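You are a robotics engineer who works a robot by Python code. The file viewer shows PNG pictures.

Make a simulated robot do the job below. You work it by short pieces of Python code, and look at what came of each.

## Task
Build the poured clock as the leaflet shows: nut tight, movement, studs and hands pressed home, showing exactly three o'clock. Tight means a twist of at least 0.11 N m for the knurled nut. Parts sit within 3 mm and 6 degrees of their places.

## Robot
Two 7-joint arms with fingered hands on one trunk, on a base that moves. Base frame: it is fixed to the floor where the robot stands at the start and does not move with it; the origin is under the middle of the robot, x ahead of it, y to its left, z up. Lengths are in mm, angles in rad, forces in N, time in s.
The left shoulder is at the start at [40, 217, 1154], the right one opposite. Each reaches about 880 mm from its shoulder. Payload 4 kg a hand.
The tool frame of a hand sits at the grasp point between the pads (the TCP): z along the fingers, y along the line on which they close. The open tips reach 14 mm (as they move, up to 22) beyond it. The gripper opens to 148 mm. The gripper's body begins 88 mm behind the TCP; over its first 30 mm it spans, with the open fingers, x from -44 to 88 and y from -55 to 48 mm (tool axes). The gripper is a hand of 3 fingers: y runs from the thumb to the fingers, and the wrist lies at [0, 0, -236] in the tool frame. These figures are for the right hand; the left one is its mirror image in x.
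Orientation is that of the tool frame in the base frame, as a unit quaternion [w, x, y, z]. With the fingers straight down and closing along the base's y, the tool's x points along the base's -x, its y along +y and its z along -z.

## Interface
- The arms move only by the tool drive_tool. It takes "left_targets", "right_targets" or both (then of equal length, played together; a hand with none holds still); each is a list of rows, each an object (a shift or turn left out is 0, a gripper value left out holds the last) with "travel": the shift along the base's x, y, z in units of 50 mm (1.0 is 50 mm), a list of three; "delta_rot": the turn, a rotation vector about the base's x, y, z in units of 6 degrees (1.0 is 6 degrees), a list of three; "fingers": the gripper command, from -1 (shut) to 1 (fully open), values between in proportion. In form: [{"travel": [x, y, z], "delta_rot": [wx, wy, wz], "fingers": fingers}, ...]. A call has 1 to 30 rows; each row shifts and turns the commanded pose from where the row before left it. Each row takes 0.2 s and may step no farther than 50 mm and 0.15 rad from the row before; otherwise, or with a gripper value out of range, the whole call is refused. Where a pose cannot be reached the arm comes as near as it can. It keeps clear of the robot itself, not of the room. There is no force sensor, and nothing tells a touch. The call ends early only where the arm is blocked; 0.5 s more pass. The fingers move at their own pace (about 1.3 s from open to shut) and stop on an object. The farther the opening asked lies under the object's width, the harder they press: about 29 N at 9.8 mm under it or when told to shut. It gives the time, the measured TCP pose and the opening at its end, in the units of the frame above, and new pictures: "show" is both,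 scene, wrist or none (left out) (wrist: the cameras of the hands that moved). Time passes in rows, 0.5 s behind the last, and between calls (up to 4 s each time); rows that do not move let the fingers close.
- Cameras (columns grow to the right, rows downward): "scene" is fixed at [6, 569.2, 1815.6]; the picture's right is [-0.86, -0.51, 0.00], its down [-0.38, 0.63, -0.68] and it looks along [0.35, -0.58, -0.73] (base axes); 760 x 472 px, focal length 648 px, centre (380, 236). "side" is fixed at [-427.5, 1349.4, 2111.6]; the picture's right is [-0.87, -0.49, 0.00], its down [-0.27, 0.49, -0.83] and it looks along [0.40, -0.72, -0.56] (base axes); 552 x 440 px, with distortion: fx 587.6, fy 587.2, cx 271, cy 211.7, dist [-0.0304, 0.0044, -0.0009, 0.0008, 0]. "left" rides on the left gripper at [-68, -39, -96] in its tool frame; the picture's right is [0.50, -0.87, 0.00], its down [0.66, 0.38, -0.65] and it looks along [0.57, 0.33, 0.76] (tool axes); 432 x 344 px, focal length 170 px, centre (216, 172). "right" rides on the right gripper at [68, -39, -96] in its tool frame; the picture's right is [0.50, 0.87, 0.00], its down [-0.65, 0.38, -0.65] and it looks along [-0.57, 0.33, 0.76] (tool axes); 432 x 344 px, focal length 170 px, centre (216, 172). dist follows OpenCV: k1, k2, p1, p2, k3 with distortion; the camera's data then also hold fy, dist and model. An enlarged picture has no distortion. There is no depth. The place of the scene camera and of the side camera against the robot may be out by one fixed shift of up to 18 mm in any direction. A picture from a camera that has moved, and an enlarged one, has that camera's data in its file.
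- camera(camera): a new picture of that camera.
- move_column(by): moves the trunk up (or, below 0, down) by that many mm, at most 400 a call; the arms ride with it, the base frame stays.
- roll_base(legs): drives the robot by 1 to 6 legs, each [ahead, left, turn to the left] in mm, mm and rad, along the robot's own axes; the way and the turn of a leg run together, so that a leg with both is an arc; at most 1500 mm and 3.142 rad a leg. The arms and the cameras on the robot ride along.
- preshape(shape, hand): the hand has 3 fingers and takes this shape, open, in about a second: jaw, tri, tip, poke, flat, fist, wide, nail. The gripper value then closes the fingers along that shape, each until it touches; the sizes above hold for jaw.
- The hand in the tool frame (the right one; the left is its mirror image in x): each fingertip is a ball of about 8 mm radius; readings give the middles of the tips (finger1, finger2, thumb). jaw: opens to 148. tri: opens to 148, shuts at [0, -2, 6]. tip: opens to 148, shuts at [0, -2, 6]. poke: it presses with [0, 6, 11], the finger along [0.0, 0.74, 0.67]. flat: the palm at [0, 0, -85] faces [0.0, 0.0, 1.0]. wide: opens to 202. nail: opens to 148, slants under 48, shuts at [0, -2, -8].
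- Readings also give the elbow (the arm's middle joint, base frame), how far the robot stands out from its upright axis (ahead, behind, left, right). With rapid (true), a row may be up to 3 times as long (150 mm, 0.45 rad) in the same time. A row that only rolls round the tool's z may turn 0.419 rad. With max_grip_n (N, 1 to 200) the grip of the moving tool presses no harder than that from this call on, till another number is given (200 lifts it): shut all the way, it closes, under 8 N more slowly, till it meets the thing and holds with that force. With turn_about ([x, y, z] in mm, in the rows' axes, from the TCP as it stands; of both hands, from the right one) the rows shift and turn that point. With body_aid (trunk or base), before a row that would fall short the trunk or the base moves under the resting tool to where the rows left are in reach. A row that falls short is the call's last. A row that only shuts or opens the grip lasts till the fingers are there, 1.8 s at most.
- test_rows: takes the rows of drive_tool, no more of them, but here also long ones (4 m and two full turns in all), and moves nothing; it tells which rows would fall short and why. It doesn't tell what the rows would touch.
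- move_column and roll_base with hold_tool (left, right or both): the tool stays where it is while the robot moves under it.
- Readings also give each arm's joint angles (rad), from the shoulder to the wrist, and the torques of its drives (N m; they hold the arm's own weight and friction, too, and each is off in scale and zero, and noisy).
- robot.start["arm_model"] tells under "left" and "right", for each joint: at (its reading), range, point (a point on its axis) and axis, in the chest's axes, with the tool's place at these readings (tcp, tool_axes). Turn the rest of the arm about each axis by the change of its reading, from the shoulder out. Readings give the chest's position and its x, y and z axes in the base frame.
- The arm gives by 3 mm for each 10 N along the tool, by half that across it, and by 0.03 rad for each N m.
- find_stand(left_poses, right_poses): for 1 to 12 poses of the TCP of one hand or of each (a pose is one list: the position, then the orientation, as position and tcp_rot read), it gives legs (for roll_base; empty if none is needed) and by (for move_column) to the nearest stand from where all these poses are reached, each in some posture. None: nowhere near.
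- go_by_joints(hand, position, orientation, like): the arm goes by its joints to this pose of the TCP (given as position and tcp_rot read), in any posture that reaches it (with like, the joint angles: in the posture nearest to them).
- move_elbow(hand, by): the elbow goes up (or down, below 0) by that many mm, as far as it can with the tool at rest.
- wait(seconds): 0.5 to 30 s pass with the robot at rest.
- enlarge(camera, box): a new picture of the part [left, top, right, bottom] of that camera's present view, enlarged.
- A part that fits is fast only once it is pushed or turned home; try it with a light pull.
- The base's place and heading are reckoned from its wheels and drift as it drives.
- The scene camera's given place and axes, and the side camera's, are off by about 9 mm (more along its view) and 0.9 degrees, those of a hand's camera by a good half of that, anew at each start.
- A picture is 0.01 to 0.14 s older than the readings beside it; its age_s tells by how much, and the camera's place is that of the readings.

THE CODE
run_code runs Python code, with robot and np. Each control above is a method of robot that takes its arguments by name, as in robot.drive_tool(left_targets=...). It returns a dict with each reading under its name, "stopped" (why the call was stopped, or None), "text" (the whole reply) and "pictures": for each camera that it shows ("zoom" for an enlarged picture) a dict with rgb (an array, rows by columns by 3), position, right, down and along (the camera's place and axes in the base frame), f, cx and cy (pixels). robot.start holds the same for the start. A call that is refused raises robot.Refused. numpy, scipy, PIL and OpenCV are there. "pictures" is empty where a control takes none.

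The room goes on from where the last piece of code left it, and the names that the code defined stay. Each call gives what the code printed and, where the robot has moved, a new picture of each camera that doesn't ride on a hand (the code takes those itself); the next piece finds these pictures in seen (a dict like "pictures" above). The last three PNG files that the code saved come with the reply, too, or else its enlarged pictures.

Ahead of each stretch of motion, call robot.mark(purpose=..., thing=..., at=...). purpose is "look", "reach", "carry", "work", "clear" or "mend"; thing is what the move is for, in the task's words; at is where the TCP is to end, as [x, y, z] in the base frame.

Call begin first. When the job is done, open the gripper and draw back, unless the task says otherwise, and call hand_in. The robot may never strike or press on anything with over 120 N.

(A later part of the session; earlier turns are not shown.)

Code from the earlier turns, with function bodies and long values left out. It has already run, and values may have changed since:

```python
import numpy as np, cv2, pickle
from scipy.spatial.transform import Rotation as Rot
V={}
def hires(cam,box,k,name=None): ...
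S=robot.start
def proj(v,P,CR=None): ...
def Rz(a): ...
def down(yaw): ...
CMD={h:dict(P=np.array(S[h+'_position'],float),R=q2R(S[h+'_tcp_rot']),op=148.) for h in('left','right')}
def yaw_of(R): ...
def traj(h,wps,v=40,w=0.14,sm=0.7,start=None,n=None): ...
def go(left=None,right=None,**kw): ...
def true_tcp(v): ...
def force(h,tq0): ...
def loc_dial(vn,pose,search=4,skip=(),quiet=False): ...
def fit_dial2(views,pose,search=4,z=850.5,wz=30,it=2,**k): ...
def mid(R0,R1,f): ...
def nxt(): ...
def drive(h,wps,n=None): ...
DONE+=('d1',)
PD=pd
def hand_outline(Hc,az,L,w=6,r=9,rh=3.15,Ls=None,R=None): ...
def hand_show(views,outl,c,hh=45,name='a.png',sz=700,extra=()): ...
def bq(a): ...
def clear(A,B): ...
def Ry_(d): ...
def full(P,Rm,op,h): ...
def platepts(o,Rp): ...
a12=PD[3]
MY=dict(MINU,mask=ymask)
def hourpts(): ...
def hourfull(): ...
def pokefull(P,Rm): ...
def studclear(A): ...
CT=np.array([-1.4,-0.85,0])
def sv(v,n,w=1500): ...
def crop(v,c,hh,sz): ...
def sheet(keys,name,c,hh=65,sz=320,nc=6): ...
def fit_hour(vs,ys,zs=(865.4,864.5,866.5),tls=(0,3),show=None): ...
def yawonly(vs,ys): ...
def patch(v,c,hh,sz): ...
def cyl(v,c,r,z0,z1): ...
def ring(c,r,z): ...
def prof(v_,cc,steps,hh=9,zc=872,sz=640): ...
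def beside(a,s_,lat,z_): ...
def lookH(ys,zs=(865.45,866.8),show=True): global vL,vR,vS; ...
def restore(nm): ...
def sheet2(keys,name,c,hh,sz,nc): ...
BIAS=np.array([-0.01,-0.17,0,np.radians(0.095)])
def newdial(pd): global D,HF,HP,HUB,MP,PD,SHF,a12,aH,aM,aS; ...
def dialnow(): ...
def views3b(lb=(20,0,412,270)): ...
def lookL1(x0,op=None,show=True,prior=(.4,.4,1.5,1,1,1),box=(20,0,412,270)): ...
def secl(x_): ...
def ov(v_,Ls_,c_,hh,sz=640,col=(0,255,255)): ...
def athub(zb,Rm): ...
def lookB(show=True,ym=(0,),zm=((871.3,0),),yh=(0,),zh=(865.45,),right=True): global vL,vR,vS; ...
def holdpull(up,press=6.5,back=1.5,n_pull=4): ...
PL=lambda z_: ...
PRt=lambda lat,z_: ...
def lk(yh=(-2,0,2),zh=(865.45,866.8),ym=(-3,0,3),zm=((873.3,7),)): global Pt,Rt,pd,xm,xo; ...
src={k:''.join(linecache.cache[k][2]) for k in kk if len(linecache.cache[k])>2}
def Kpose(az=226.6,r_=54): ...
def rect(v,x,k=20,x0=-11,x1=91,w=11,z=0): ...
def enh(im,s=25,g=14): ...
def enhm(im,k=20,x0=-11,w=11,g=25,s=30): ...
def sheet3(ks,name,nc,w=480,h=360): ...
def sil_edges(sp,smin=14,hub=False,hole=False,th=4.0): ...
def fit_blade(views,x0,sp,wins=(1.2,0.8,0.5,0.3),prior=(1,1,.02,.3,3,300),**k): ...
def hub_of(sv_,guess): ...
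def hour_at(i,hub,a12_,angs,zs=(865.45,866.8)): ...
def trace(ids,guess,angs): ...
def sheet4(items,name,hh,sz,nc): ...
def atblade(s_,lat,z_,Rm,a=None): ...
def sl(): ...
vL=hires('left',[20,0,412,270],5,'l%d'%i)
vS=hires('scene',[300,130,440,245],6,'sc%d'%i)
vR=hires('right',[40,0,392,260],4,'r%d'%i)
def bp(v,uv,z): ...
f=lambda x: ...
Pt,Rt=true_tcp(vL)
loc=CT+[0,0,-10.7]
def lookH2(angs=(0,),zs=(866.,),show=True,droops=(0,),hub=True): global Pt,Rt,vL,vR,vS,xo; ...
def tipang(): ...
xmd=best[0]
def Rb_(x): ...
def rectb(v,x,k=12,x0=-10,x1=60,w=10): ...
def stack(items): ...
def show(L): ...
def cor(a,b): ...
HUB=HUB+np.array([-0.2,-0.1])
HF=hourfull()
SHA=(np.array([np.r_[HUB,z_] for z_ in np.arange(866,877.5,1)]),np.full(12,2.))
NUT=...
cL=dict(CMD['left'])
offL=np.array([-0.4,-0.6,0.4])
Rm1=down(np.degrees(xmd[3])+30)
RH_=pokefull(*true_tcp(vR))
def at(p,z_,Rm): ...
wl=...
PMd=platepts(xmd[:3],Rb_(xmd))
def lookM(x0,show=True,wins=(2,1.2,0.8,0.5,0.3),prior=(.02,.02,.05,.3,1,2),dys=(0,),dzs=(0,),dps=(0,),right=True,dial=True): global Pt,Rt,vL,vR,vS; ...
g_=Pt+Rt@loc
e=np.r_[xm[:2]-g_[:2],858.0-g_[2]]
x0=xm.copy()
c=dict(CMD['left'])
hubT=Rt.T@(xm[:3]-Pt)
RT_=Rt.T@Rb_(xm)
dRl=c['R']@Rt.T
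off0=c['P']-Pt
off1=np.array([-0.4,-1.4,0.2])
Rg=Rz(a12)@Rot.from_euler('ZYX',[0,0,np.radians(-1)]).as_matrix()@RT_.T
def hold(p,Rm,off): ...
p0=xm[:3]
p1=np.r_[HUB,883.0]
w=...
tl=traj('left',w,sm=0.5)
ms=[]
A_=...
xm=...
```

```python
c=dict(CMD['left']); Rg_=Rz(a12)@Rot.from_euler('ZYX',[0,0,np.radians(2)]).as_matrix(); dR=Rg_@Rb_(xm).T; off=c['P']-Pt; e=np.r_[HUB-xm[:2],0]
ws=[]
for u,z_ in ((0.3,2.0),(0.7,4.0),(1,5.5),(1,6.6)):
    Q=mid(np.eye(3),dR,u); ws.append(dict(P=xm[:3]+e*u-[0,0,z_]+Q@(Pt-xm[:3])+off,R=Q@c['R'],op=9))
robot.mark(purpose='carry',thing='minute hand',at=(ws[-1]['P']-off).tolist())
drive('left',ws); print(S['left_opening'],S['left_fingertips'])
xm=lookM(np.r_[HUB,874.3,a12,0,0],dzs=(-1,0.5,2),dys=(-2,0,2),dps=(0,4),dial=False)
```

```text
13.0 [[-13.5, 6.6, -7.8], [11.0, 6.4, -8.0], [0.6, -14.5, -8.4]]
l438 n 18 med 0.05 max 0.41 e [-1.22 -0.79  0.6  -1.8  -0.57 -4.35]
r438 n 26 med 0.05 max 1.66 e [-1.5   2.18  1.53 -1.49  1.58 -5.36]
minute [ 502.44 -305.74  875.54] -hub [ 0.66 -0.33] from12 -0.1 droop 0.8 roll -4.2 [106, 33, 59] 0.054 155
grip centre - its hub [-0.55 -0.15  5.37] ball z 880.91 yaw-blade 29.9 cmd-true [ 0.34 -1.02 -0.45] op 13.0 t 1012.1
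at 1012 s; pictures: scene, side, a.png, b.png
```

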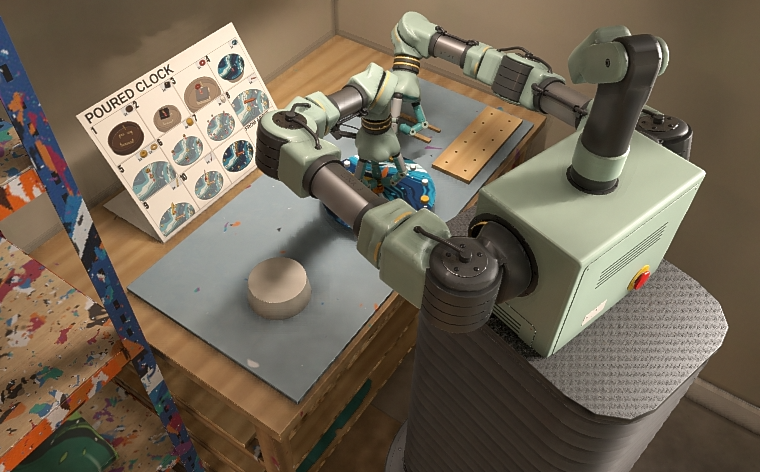

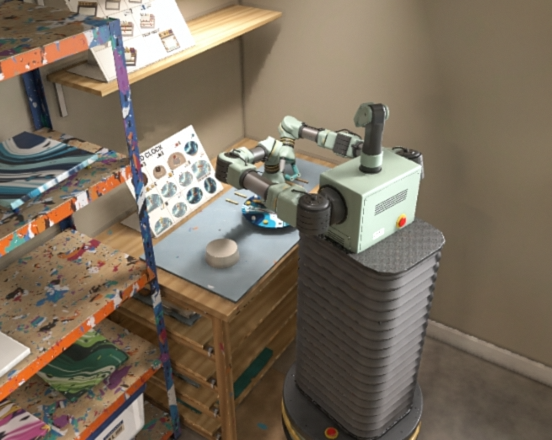

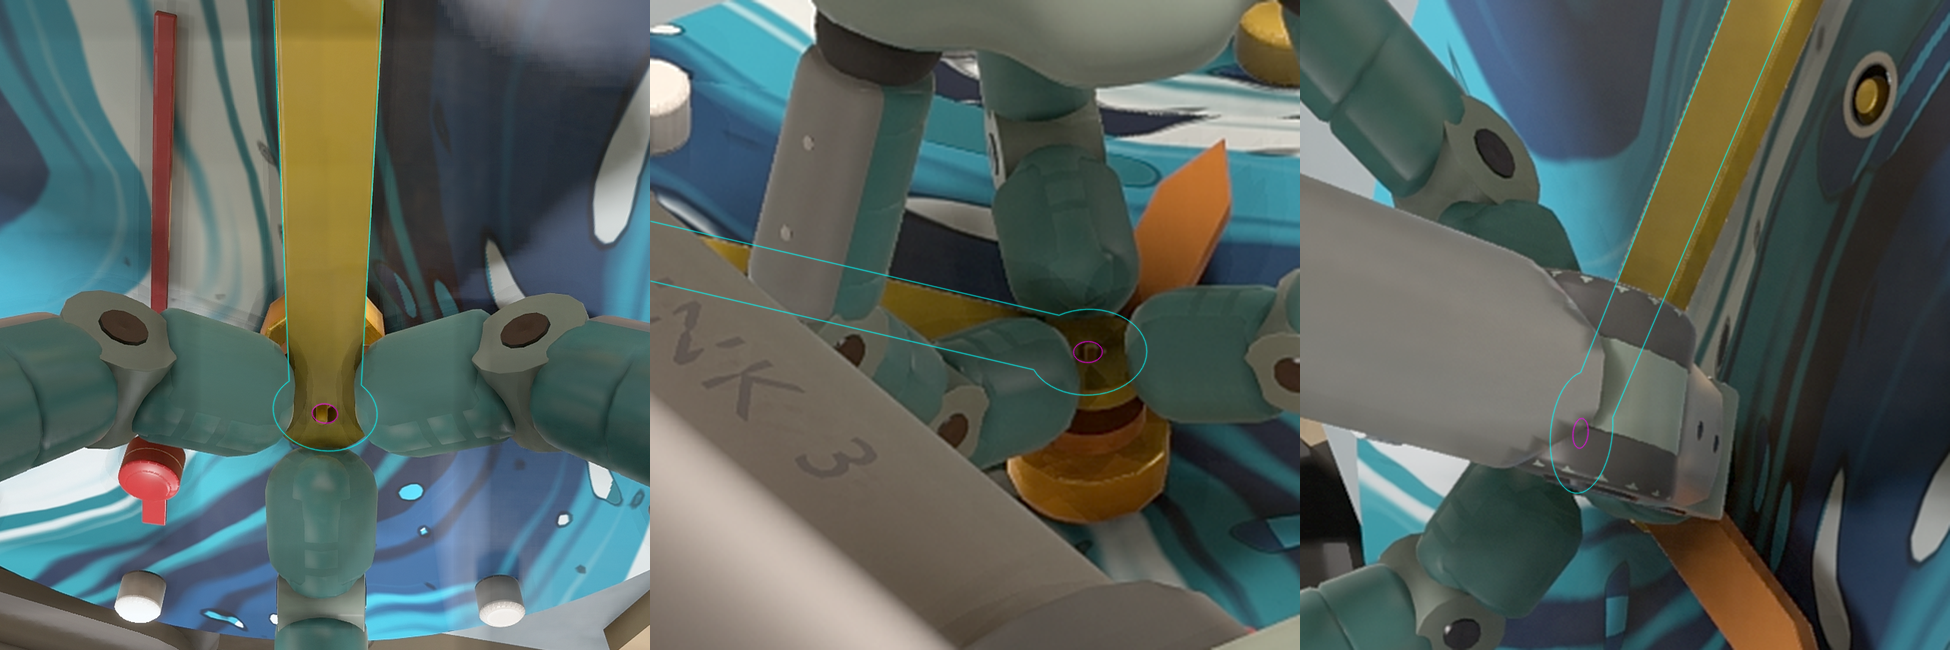

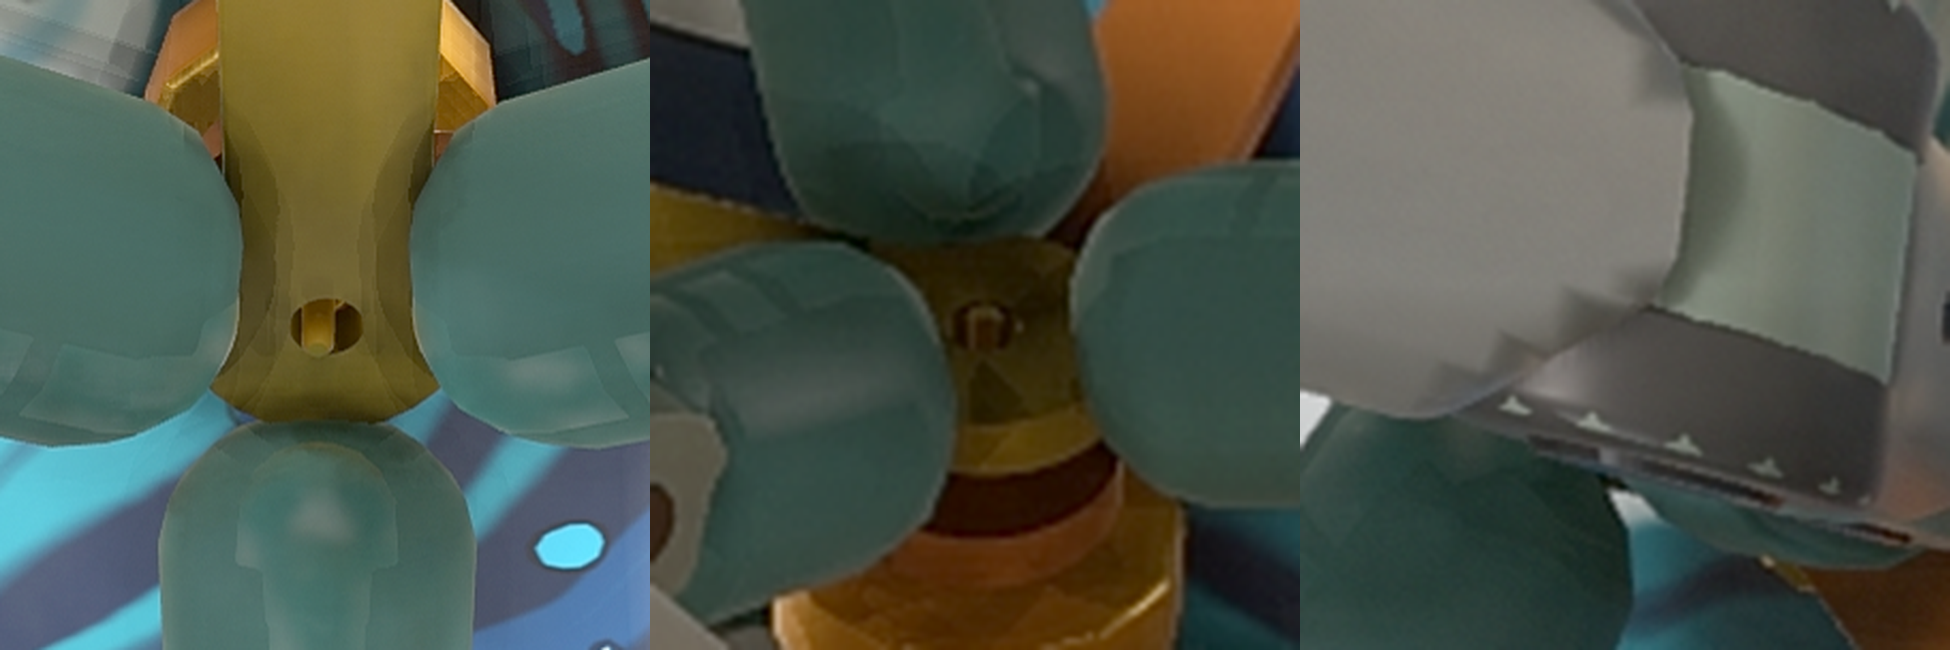

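```python
c=dict(CMD['left']); e=np.array([-0.4,0.4,0])
robot.mark(purpose='work',thing='minute hand (press home)',at=(Pt+e-[0,0,7]).tolist())
drive('left',[dict(P=c['P']+e-[0,0,z_],R=c['R'],op=9) for z_ in (0.2,1.2,2.2)],n=4); print(S['left_opening'],S['left_fingertips'])
xm=lookM(np.r_[HUB,873.5,a12,0,0],dzs=(-1,0,1.5),dys=(-2,0,2),dps=(0,4),dial=False,prior=(.3,.3,.05,.3,1,10))
```

```text
12.9 [[-12.5, 7.4, -8.8], [11.4, 6.9, -8.0], [0.6, -14.5, -8.4]]
l439 n 18 med 0.06 max 0.30 e [-0.8  -0.02  0.62 -1.33 -1.39 -5.18]
r439 n 26 med 0.07 max 1.62 e [-1.43  2.08  1.38 -1.48  1.69 -5.37]
minute [ 501.82 -305.05  872.52] -hub [0.04 0.36] from12 -1.5 droop 0.5 roll -5.4 [106, 28, 63] 0.057 143
grip centre - its hub [-0.24 -0.09  5.36] ball z 877.88 yaw-blade 28.6 cmd-true [ 0.25 -1.37  0.39] op 12.9 t 1013.0
at 1013 s; pictures: scene, side, a.png, b.png
```

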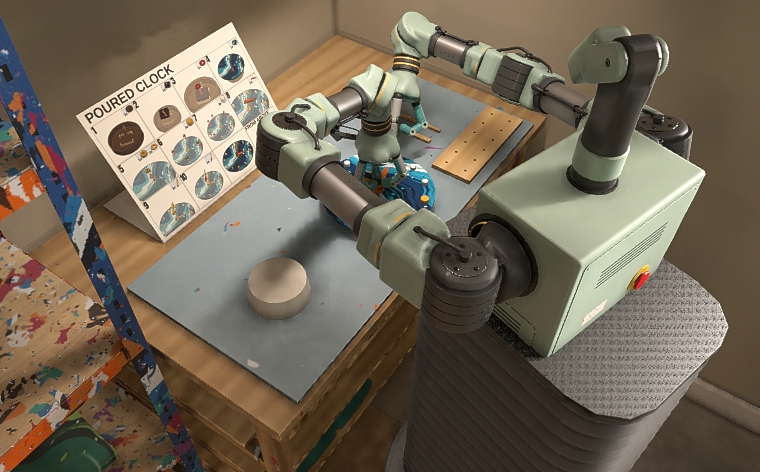

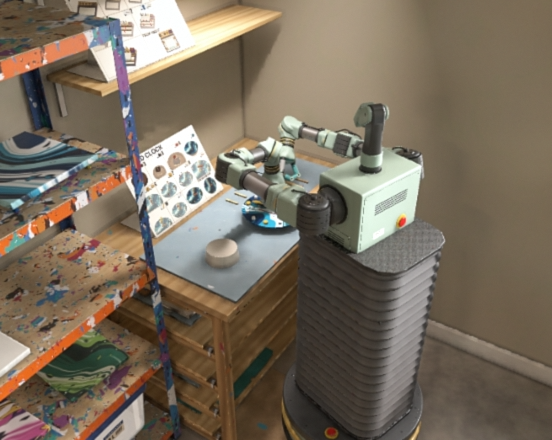

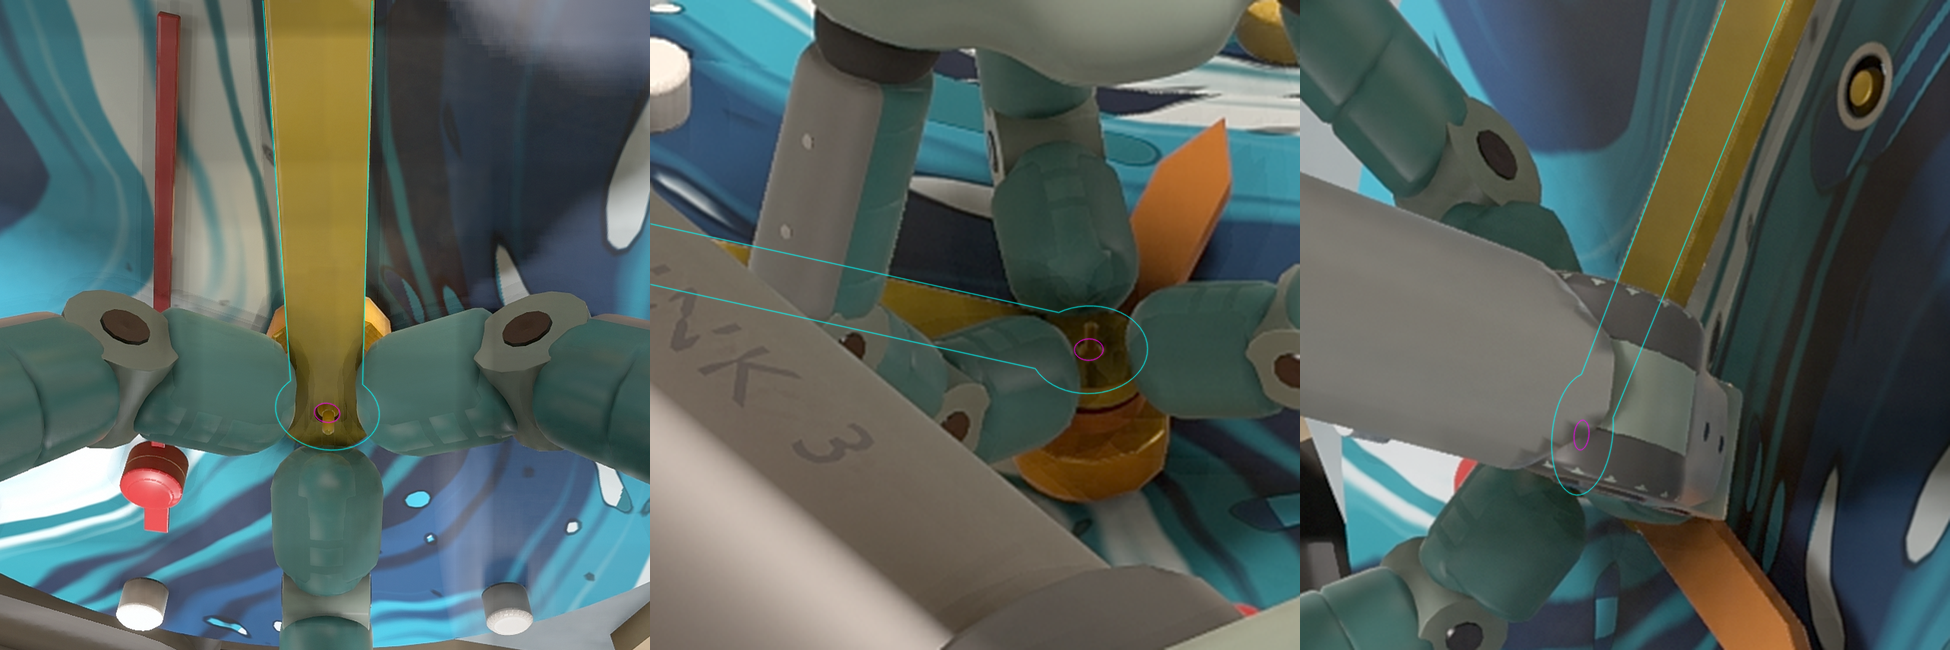

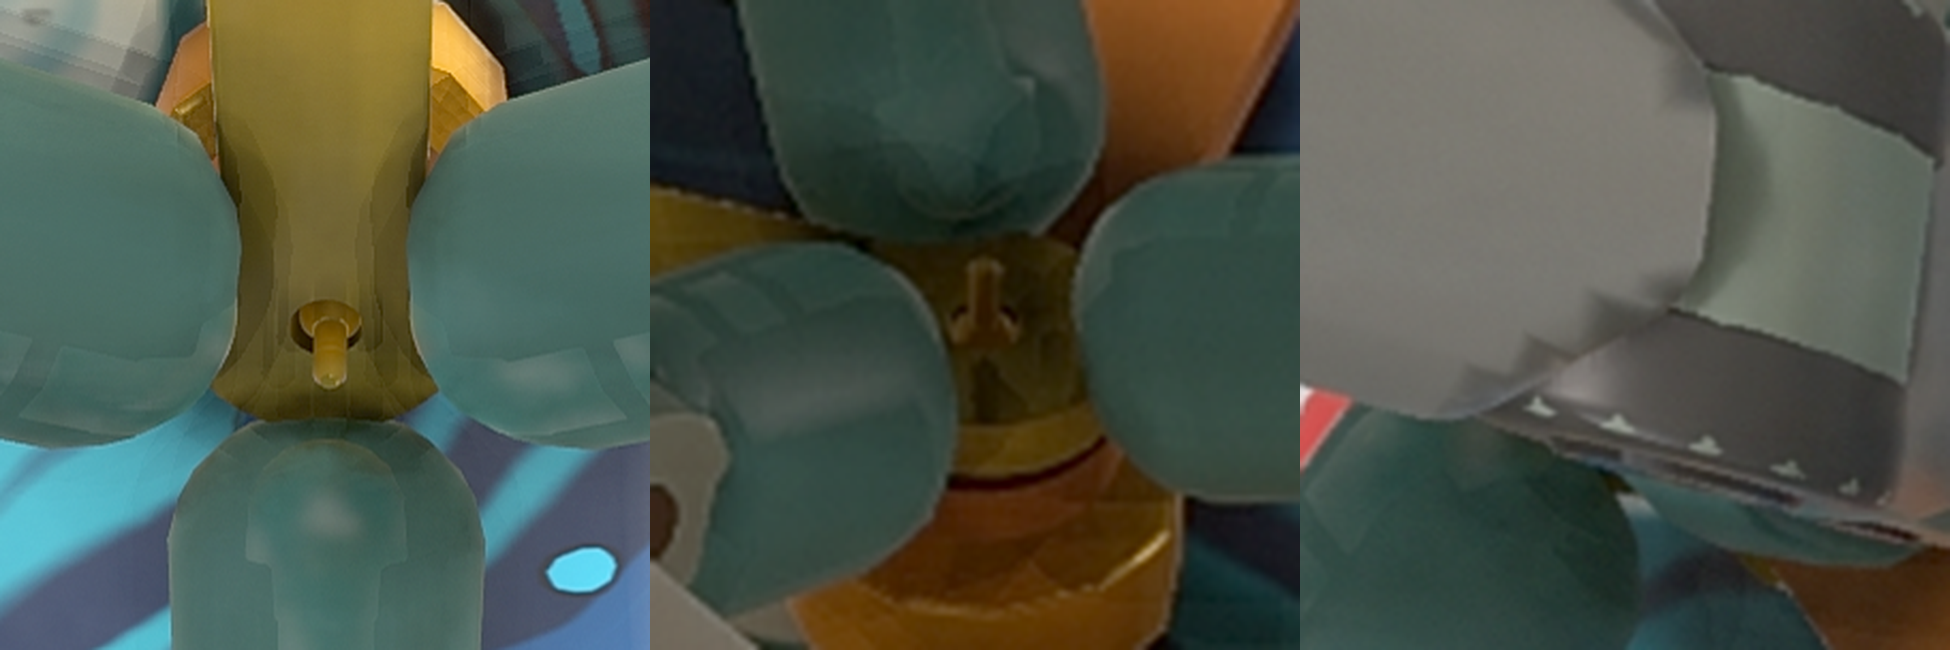

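```python
c=dict(CMD['left']); dA=np.radians(-1.5); ctr=c['P']+c['R']@loc; tq0=np.array(S['left_joint torques']); e=np.array([0.1,-0.25,0])
W=lambda u,z_,o=9: dict(P=ctr+e*u-[0,0,z_]-Rz(dA*u)@c['R']@loc,R=Rz(dA*u)@c['R'],op=o)
drive('left',[W(0.7,0),W(1,0.3),W(1,1.2),W(1,2.6)],n=4)
drive('left',[W(1,4),W(1,5),W(1,5)],n=12); print(S['left_opening'],S['left_fingertips'],force('left',tq0))
drive('left',[W(1,2.5),W(1,0),W(1,-2.5,14),W(1,-4,22)],n=12)
xm=lookM(np.r_[HUB,871.4,a12,0,0],dzs=(-1,0,2),dys=(-3,0,3),dps=(0,7),prior=(.3,.3,.05,.3,1,10))
```

```text
13.3 [[-12.8, 7.2, -8.3], [12.0, 7.1, -8.8], [0.1, -13.8, -8.3]] [0.46 0.52 7.31]
scene: moved [ 0.07 -0.08] 0.26 deg [9]
l441 n 18 med 0.06 max 0.47 e [-0.49 -0.52 -0.52 -1.29  0.08 -5.94]
r441 n 21 med 0.06 max 1.59 e [-1.53  2.13  1.54 -1.46  1.38 -5.81]
minute [ 502.26 -305.23  873.73] -hub [0.49 0.19] from12 4.9 droop 7.3 roll -3.2 [128, 49, 68] 0.058 208
grip centre - its hub [-1.22 -1.32  9.05] ball z 882.78 yaw-blade 33.3 cmd-true [ 0.9  -0.25 -0.52] op 20.6 t 1016.0
at 1016 s; pictures: scene, side, a.png, b.png
```

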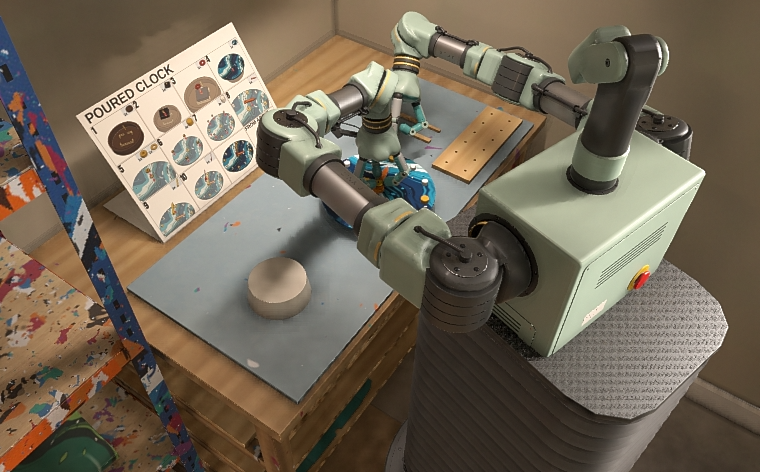

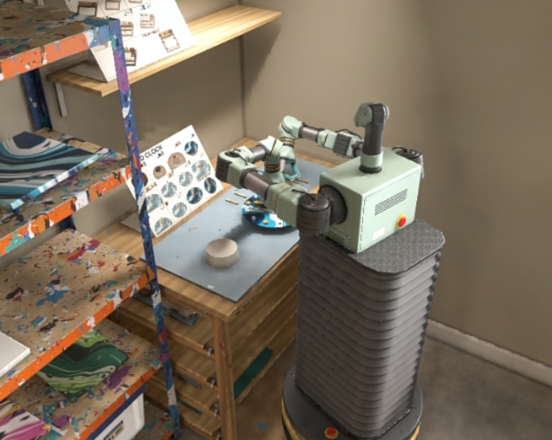

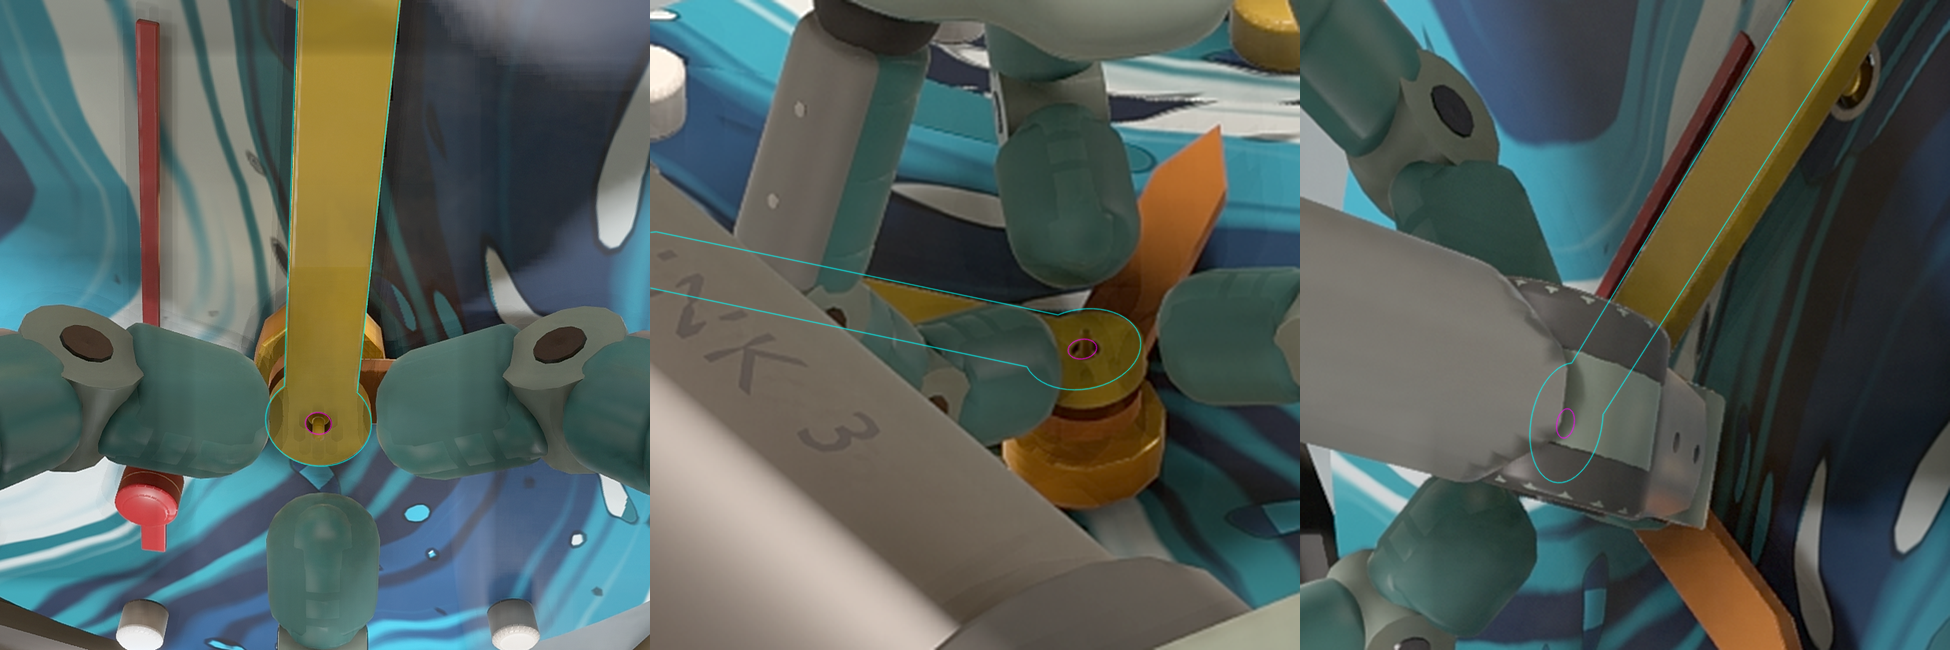

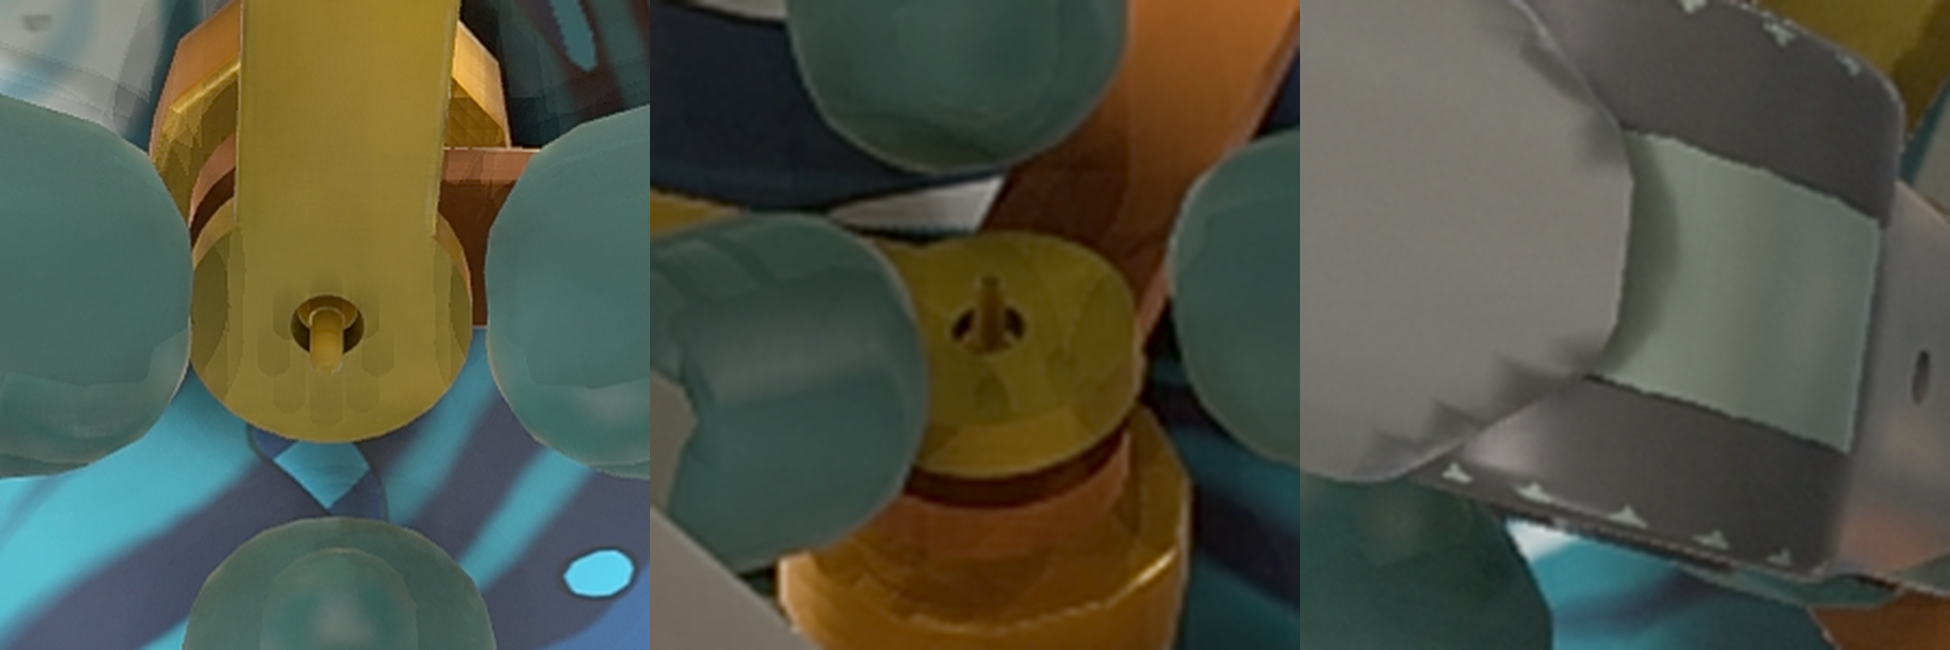

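```python
ks=[k for k in V if k[0] in 'lr' and k[1:].isdigit() and 228<int(k[1:])<261]; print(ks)
items=[]
for k in ks:
    v=V[k]; c_=np.array([497.3,-320.6,872.]); uv=proj(v,c_)
    if 0<uv[0]<v['rgb'].shape[1] and 0<uv[1]<v['rgb'].shape[0]: items.append((k,c_))
sheet4(items[-24:],'a.png',16,320,6)
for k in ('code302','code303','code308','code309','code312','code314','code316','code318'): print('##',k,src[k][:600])
```

```text
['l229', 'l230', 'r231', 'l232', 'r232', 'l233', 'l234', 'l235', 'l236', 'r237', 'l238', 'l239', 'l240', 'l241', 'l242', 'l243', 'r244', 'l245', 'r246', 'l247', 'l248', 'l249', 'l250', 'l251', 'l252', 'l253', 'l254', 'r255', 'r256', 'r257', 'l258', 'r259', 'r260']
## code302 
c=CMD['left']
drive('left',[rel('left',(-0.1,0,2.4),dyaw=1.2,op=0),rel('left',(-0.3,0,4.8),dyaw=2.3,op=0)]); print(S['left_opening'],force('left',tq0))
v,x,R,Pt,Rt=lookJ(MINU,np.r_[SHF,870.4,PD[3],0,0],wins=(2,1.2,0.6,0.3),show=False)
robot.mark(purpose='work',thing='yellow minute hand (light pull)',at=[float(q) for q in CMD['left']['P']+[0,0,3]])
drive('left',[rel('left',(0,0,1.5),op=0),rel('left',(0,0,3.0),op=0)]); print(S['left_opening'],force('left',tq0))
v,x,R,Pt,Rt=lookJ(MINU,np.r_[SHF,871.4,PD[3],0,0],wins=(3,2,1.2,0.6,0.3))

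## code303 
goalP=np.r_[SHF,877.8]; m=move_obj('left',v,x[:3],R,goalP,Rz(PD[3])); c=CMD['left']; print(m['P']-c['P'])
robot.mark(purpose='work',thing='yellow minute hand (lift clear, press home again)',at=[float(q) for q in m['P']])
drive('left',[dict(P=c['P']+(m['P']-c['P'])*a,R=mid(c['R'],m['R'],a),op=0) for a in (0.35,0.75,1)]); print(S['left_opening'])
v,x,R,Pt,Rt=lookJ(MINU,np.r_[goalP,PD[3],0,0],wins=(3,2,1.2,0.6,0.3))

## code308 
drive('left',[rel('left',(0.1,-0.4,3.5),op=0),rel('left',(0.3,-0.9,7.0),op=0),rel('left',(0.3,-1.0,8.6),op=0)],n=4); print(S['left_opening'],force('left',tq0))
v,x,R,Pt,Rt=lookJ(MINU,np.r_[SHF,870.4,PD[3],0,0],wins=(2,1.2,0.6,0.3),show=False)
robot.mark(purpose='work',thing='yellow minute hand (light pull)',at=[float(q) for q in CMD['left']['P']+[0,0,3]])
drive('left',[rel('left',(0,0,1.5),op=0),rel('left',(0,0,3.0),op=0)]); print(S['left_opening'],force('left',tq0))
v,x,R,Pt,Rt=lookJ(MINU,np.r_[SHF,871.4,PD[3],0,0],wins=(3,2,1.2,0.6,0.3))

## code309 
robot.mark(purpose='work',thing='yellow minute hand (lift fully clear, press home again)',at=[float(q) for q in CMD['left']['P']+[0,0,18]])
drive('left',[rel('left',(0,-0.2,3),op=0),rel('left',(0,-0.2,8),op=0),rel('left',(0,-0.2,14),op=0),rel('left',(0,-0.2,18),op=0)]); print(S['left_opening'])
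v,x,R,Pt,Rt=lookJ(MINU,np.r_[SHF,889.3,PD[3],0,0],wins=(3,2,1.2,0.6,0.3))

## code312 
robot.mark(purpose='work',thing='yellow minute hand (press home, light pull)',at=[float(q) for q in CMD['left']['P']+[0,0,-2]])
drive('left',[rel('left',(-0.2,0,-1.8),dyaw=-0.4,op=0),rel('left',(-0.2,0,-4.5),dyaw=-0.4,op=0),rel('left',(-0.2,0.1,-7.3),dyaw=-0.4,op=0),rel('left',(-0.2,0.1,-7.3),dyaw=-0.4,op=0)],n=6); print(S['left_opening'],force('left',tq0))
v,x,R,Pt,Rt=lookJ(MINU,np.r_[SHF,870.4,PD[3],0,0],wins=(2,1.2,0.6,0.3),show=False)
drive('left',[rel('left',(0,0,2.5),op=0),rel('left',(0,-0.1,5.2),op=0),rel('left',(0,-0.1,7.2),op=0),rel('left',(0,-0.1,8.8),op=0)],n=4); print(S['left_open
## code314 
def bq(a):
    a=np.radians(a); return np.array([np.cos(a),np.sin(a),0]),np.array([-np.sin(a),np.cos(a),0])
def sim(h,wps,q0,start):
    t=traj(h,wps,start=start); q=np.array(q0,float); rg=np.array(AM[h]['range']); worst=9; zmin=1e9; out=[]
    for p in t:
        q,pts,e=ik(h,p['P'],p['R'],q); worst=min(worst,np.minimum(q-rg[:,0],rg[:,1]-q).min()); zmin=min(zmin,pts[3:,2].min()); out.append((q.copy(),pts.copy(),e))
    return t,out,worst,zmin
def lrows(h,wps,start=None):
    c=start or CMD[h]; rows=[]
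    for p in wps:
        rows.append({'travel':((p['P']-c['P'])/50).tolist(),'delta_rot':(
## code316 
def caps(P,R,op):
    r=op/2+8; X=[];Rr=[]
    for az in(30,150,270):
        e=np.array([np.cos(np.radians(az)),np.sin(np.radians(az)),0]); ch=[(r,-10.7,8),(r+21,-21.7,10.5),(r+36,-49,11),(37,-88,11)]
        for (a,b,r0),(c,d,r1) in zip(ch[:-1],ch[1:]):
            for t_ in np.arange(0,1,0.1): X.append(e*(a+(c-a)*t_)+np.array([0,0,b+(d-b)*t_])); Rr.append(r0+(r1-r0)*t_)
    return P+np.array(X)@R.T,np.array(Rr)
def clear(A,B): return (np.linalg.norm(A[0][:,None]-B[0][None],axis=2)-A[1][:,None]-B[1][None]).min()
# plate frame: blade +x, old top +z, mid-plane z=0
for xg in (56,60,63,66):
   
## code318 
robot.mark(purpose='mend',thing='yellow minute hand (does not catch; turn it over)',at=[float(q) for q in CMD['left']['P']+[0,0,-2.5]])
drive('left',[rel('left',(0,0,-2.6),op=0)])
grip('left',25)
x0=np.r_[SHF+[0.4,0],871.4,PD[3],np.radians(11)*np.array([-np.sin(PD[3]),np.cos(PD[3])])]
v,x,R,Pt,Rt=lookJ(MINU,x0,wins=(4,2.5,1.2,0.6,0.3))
at 1016 s; pictures: a.png
```

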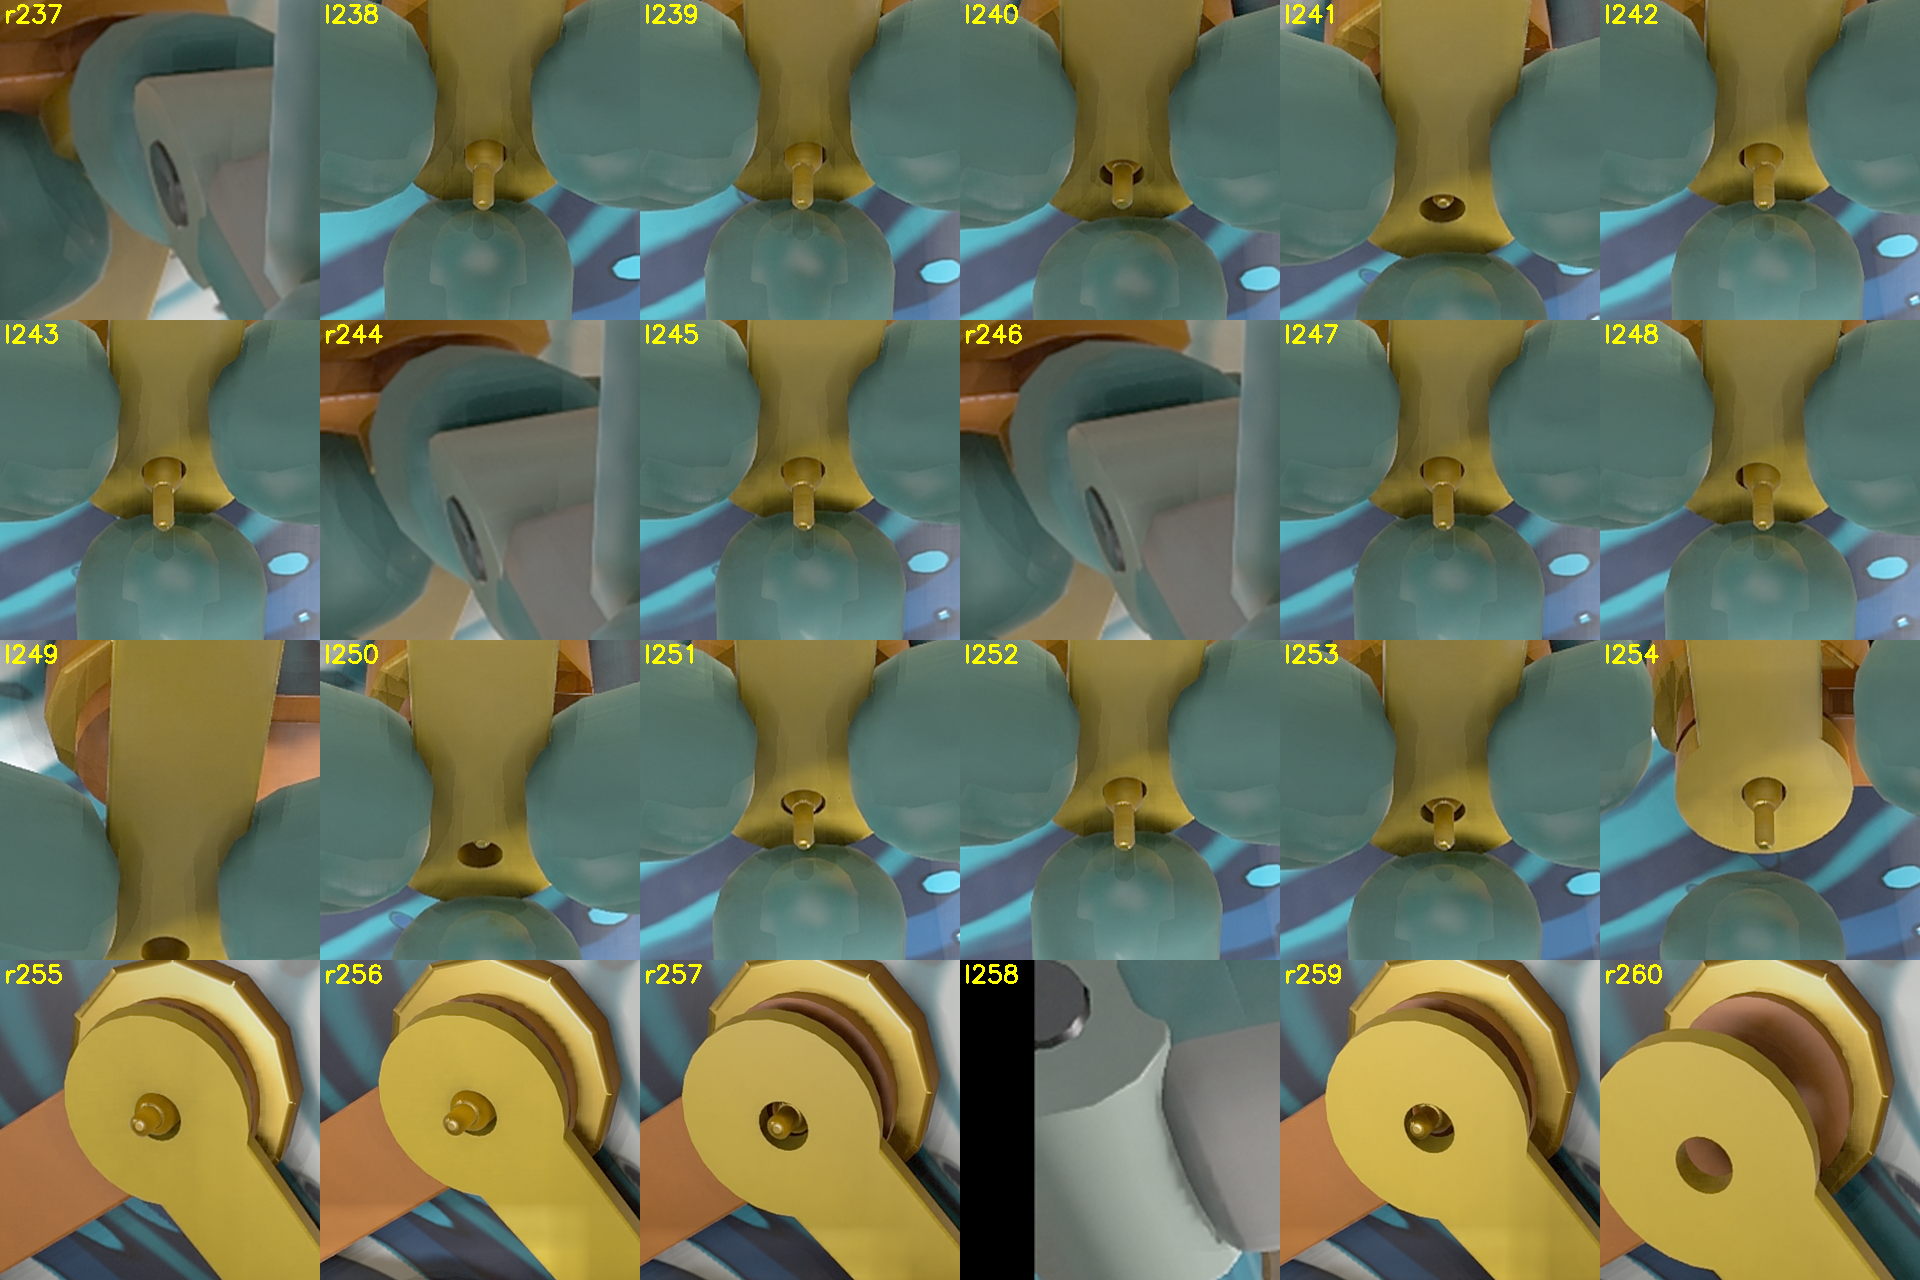

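```python
c=dict(CMD['left']); dRl=c['R']@Rt.T; offD=np.array([0.25,-1.35,0.3]); y0=np.degrees(xm[3])+30; y1=np.degrees(a12)+0.25+30; hubp=HUB+[0.1,0.0]
def top(z_,y_,o=10,pitch=1.0): Rm=Rz(np.radians(y_-30))@Ry_(pitch)@down(30); return dict(P=np.r_[hubp,z_]-Rm@loc+offD,R=dRl@Rm,op=o)
robot.mark(purpose='work',thing='minute hand (press home)',at=(top(873,y1)['P']-offD).tolist())
drive('left',[top(882.8,y0+1.5,14),top(882.2,y0,10),top(881.2,y0),top(880.0,y0),top(879.2,y0+1.5),top(879.0,y0+3.8),top(879.0,y1)],n=25); print(S['left_opening'],S['left_fingertips'])
xm=lookM(np.r_[HUB,872.6,a12,0,0],dzs=(-1,0,1),dys=(-4,-2,0,2),dps=(0,3),dial=False,prior=(.3,.3,.05,.3,1,30))
```

```text
10.5 [[-11.4, 6.0, -8.4], [11.1, 5.9, -8.1], [0.6, -13.4, -8.1]]
l442 n 19 med 0.06 max 0.44 e [ 0.25  0.16 -0.12 -1.19 -0.69 -7.98]
r442 n 24 med 0.05 max 1.56 e [-1.52  2.04  1.38 -1.16  1.42 -5.61]
minute [ 502.32 -305.16  871.29] -hub [0.55 0.26] from12 3.7 droop 0.1 roll -6.7 [85, 30, 65] 0.051 155
grip centre - its hub [-0.52 -0.29  7.51] ball z 878.81 yaw-blade 33.8 cmd-true [ 0.33 -1.31  0.49] op 10.5 t 1017.9
at 1018 s; pictures: scene, side, a.png, b.png
```

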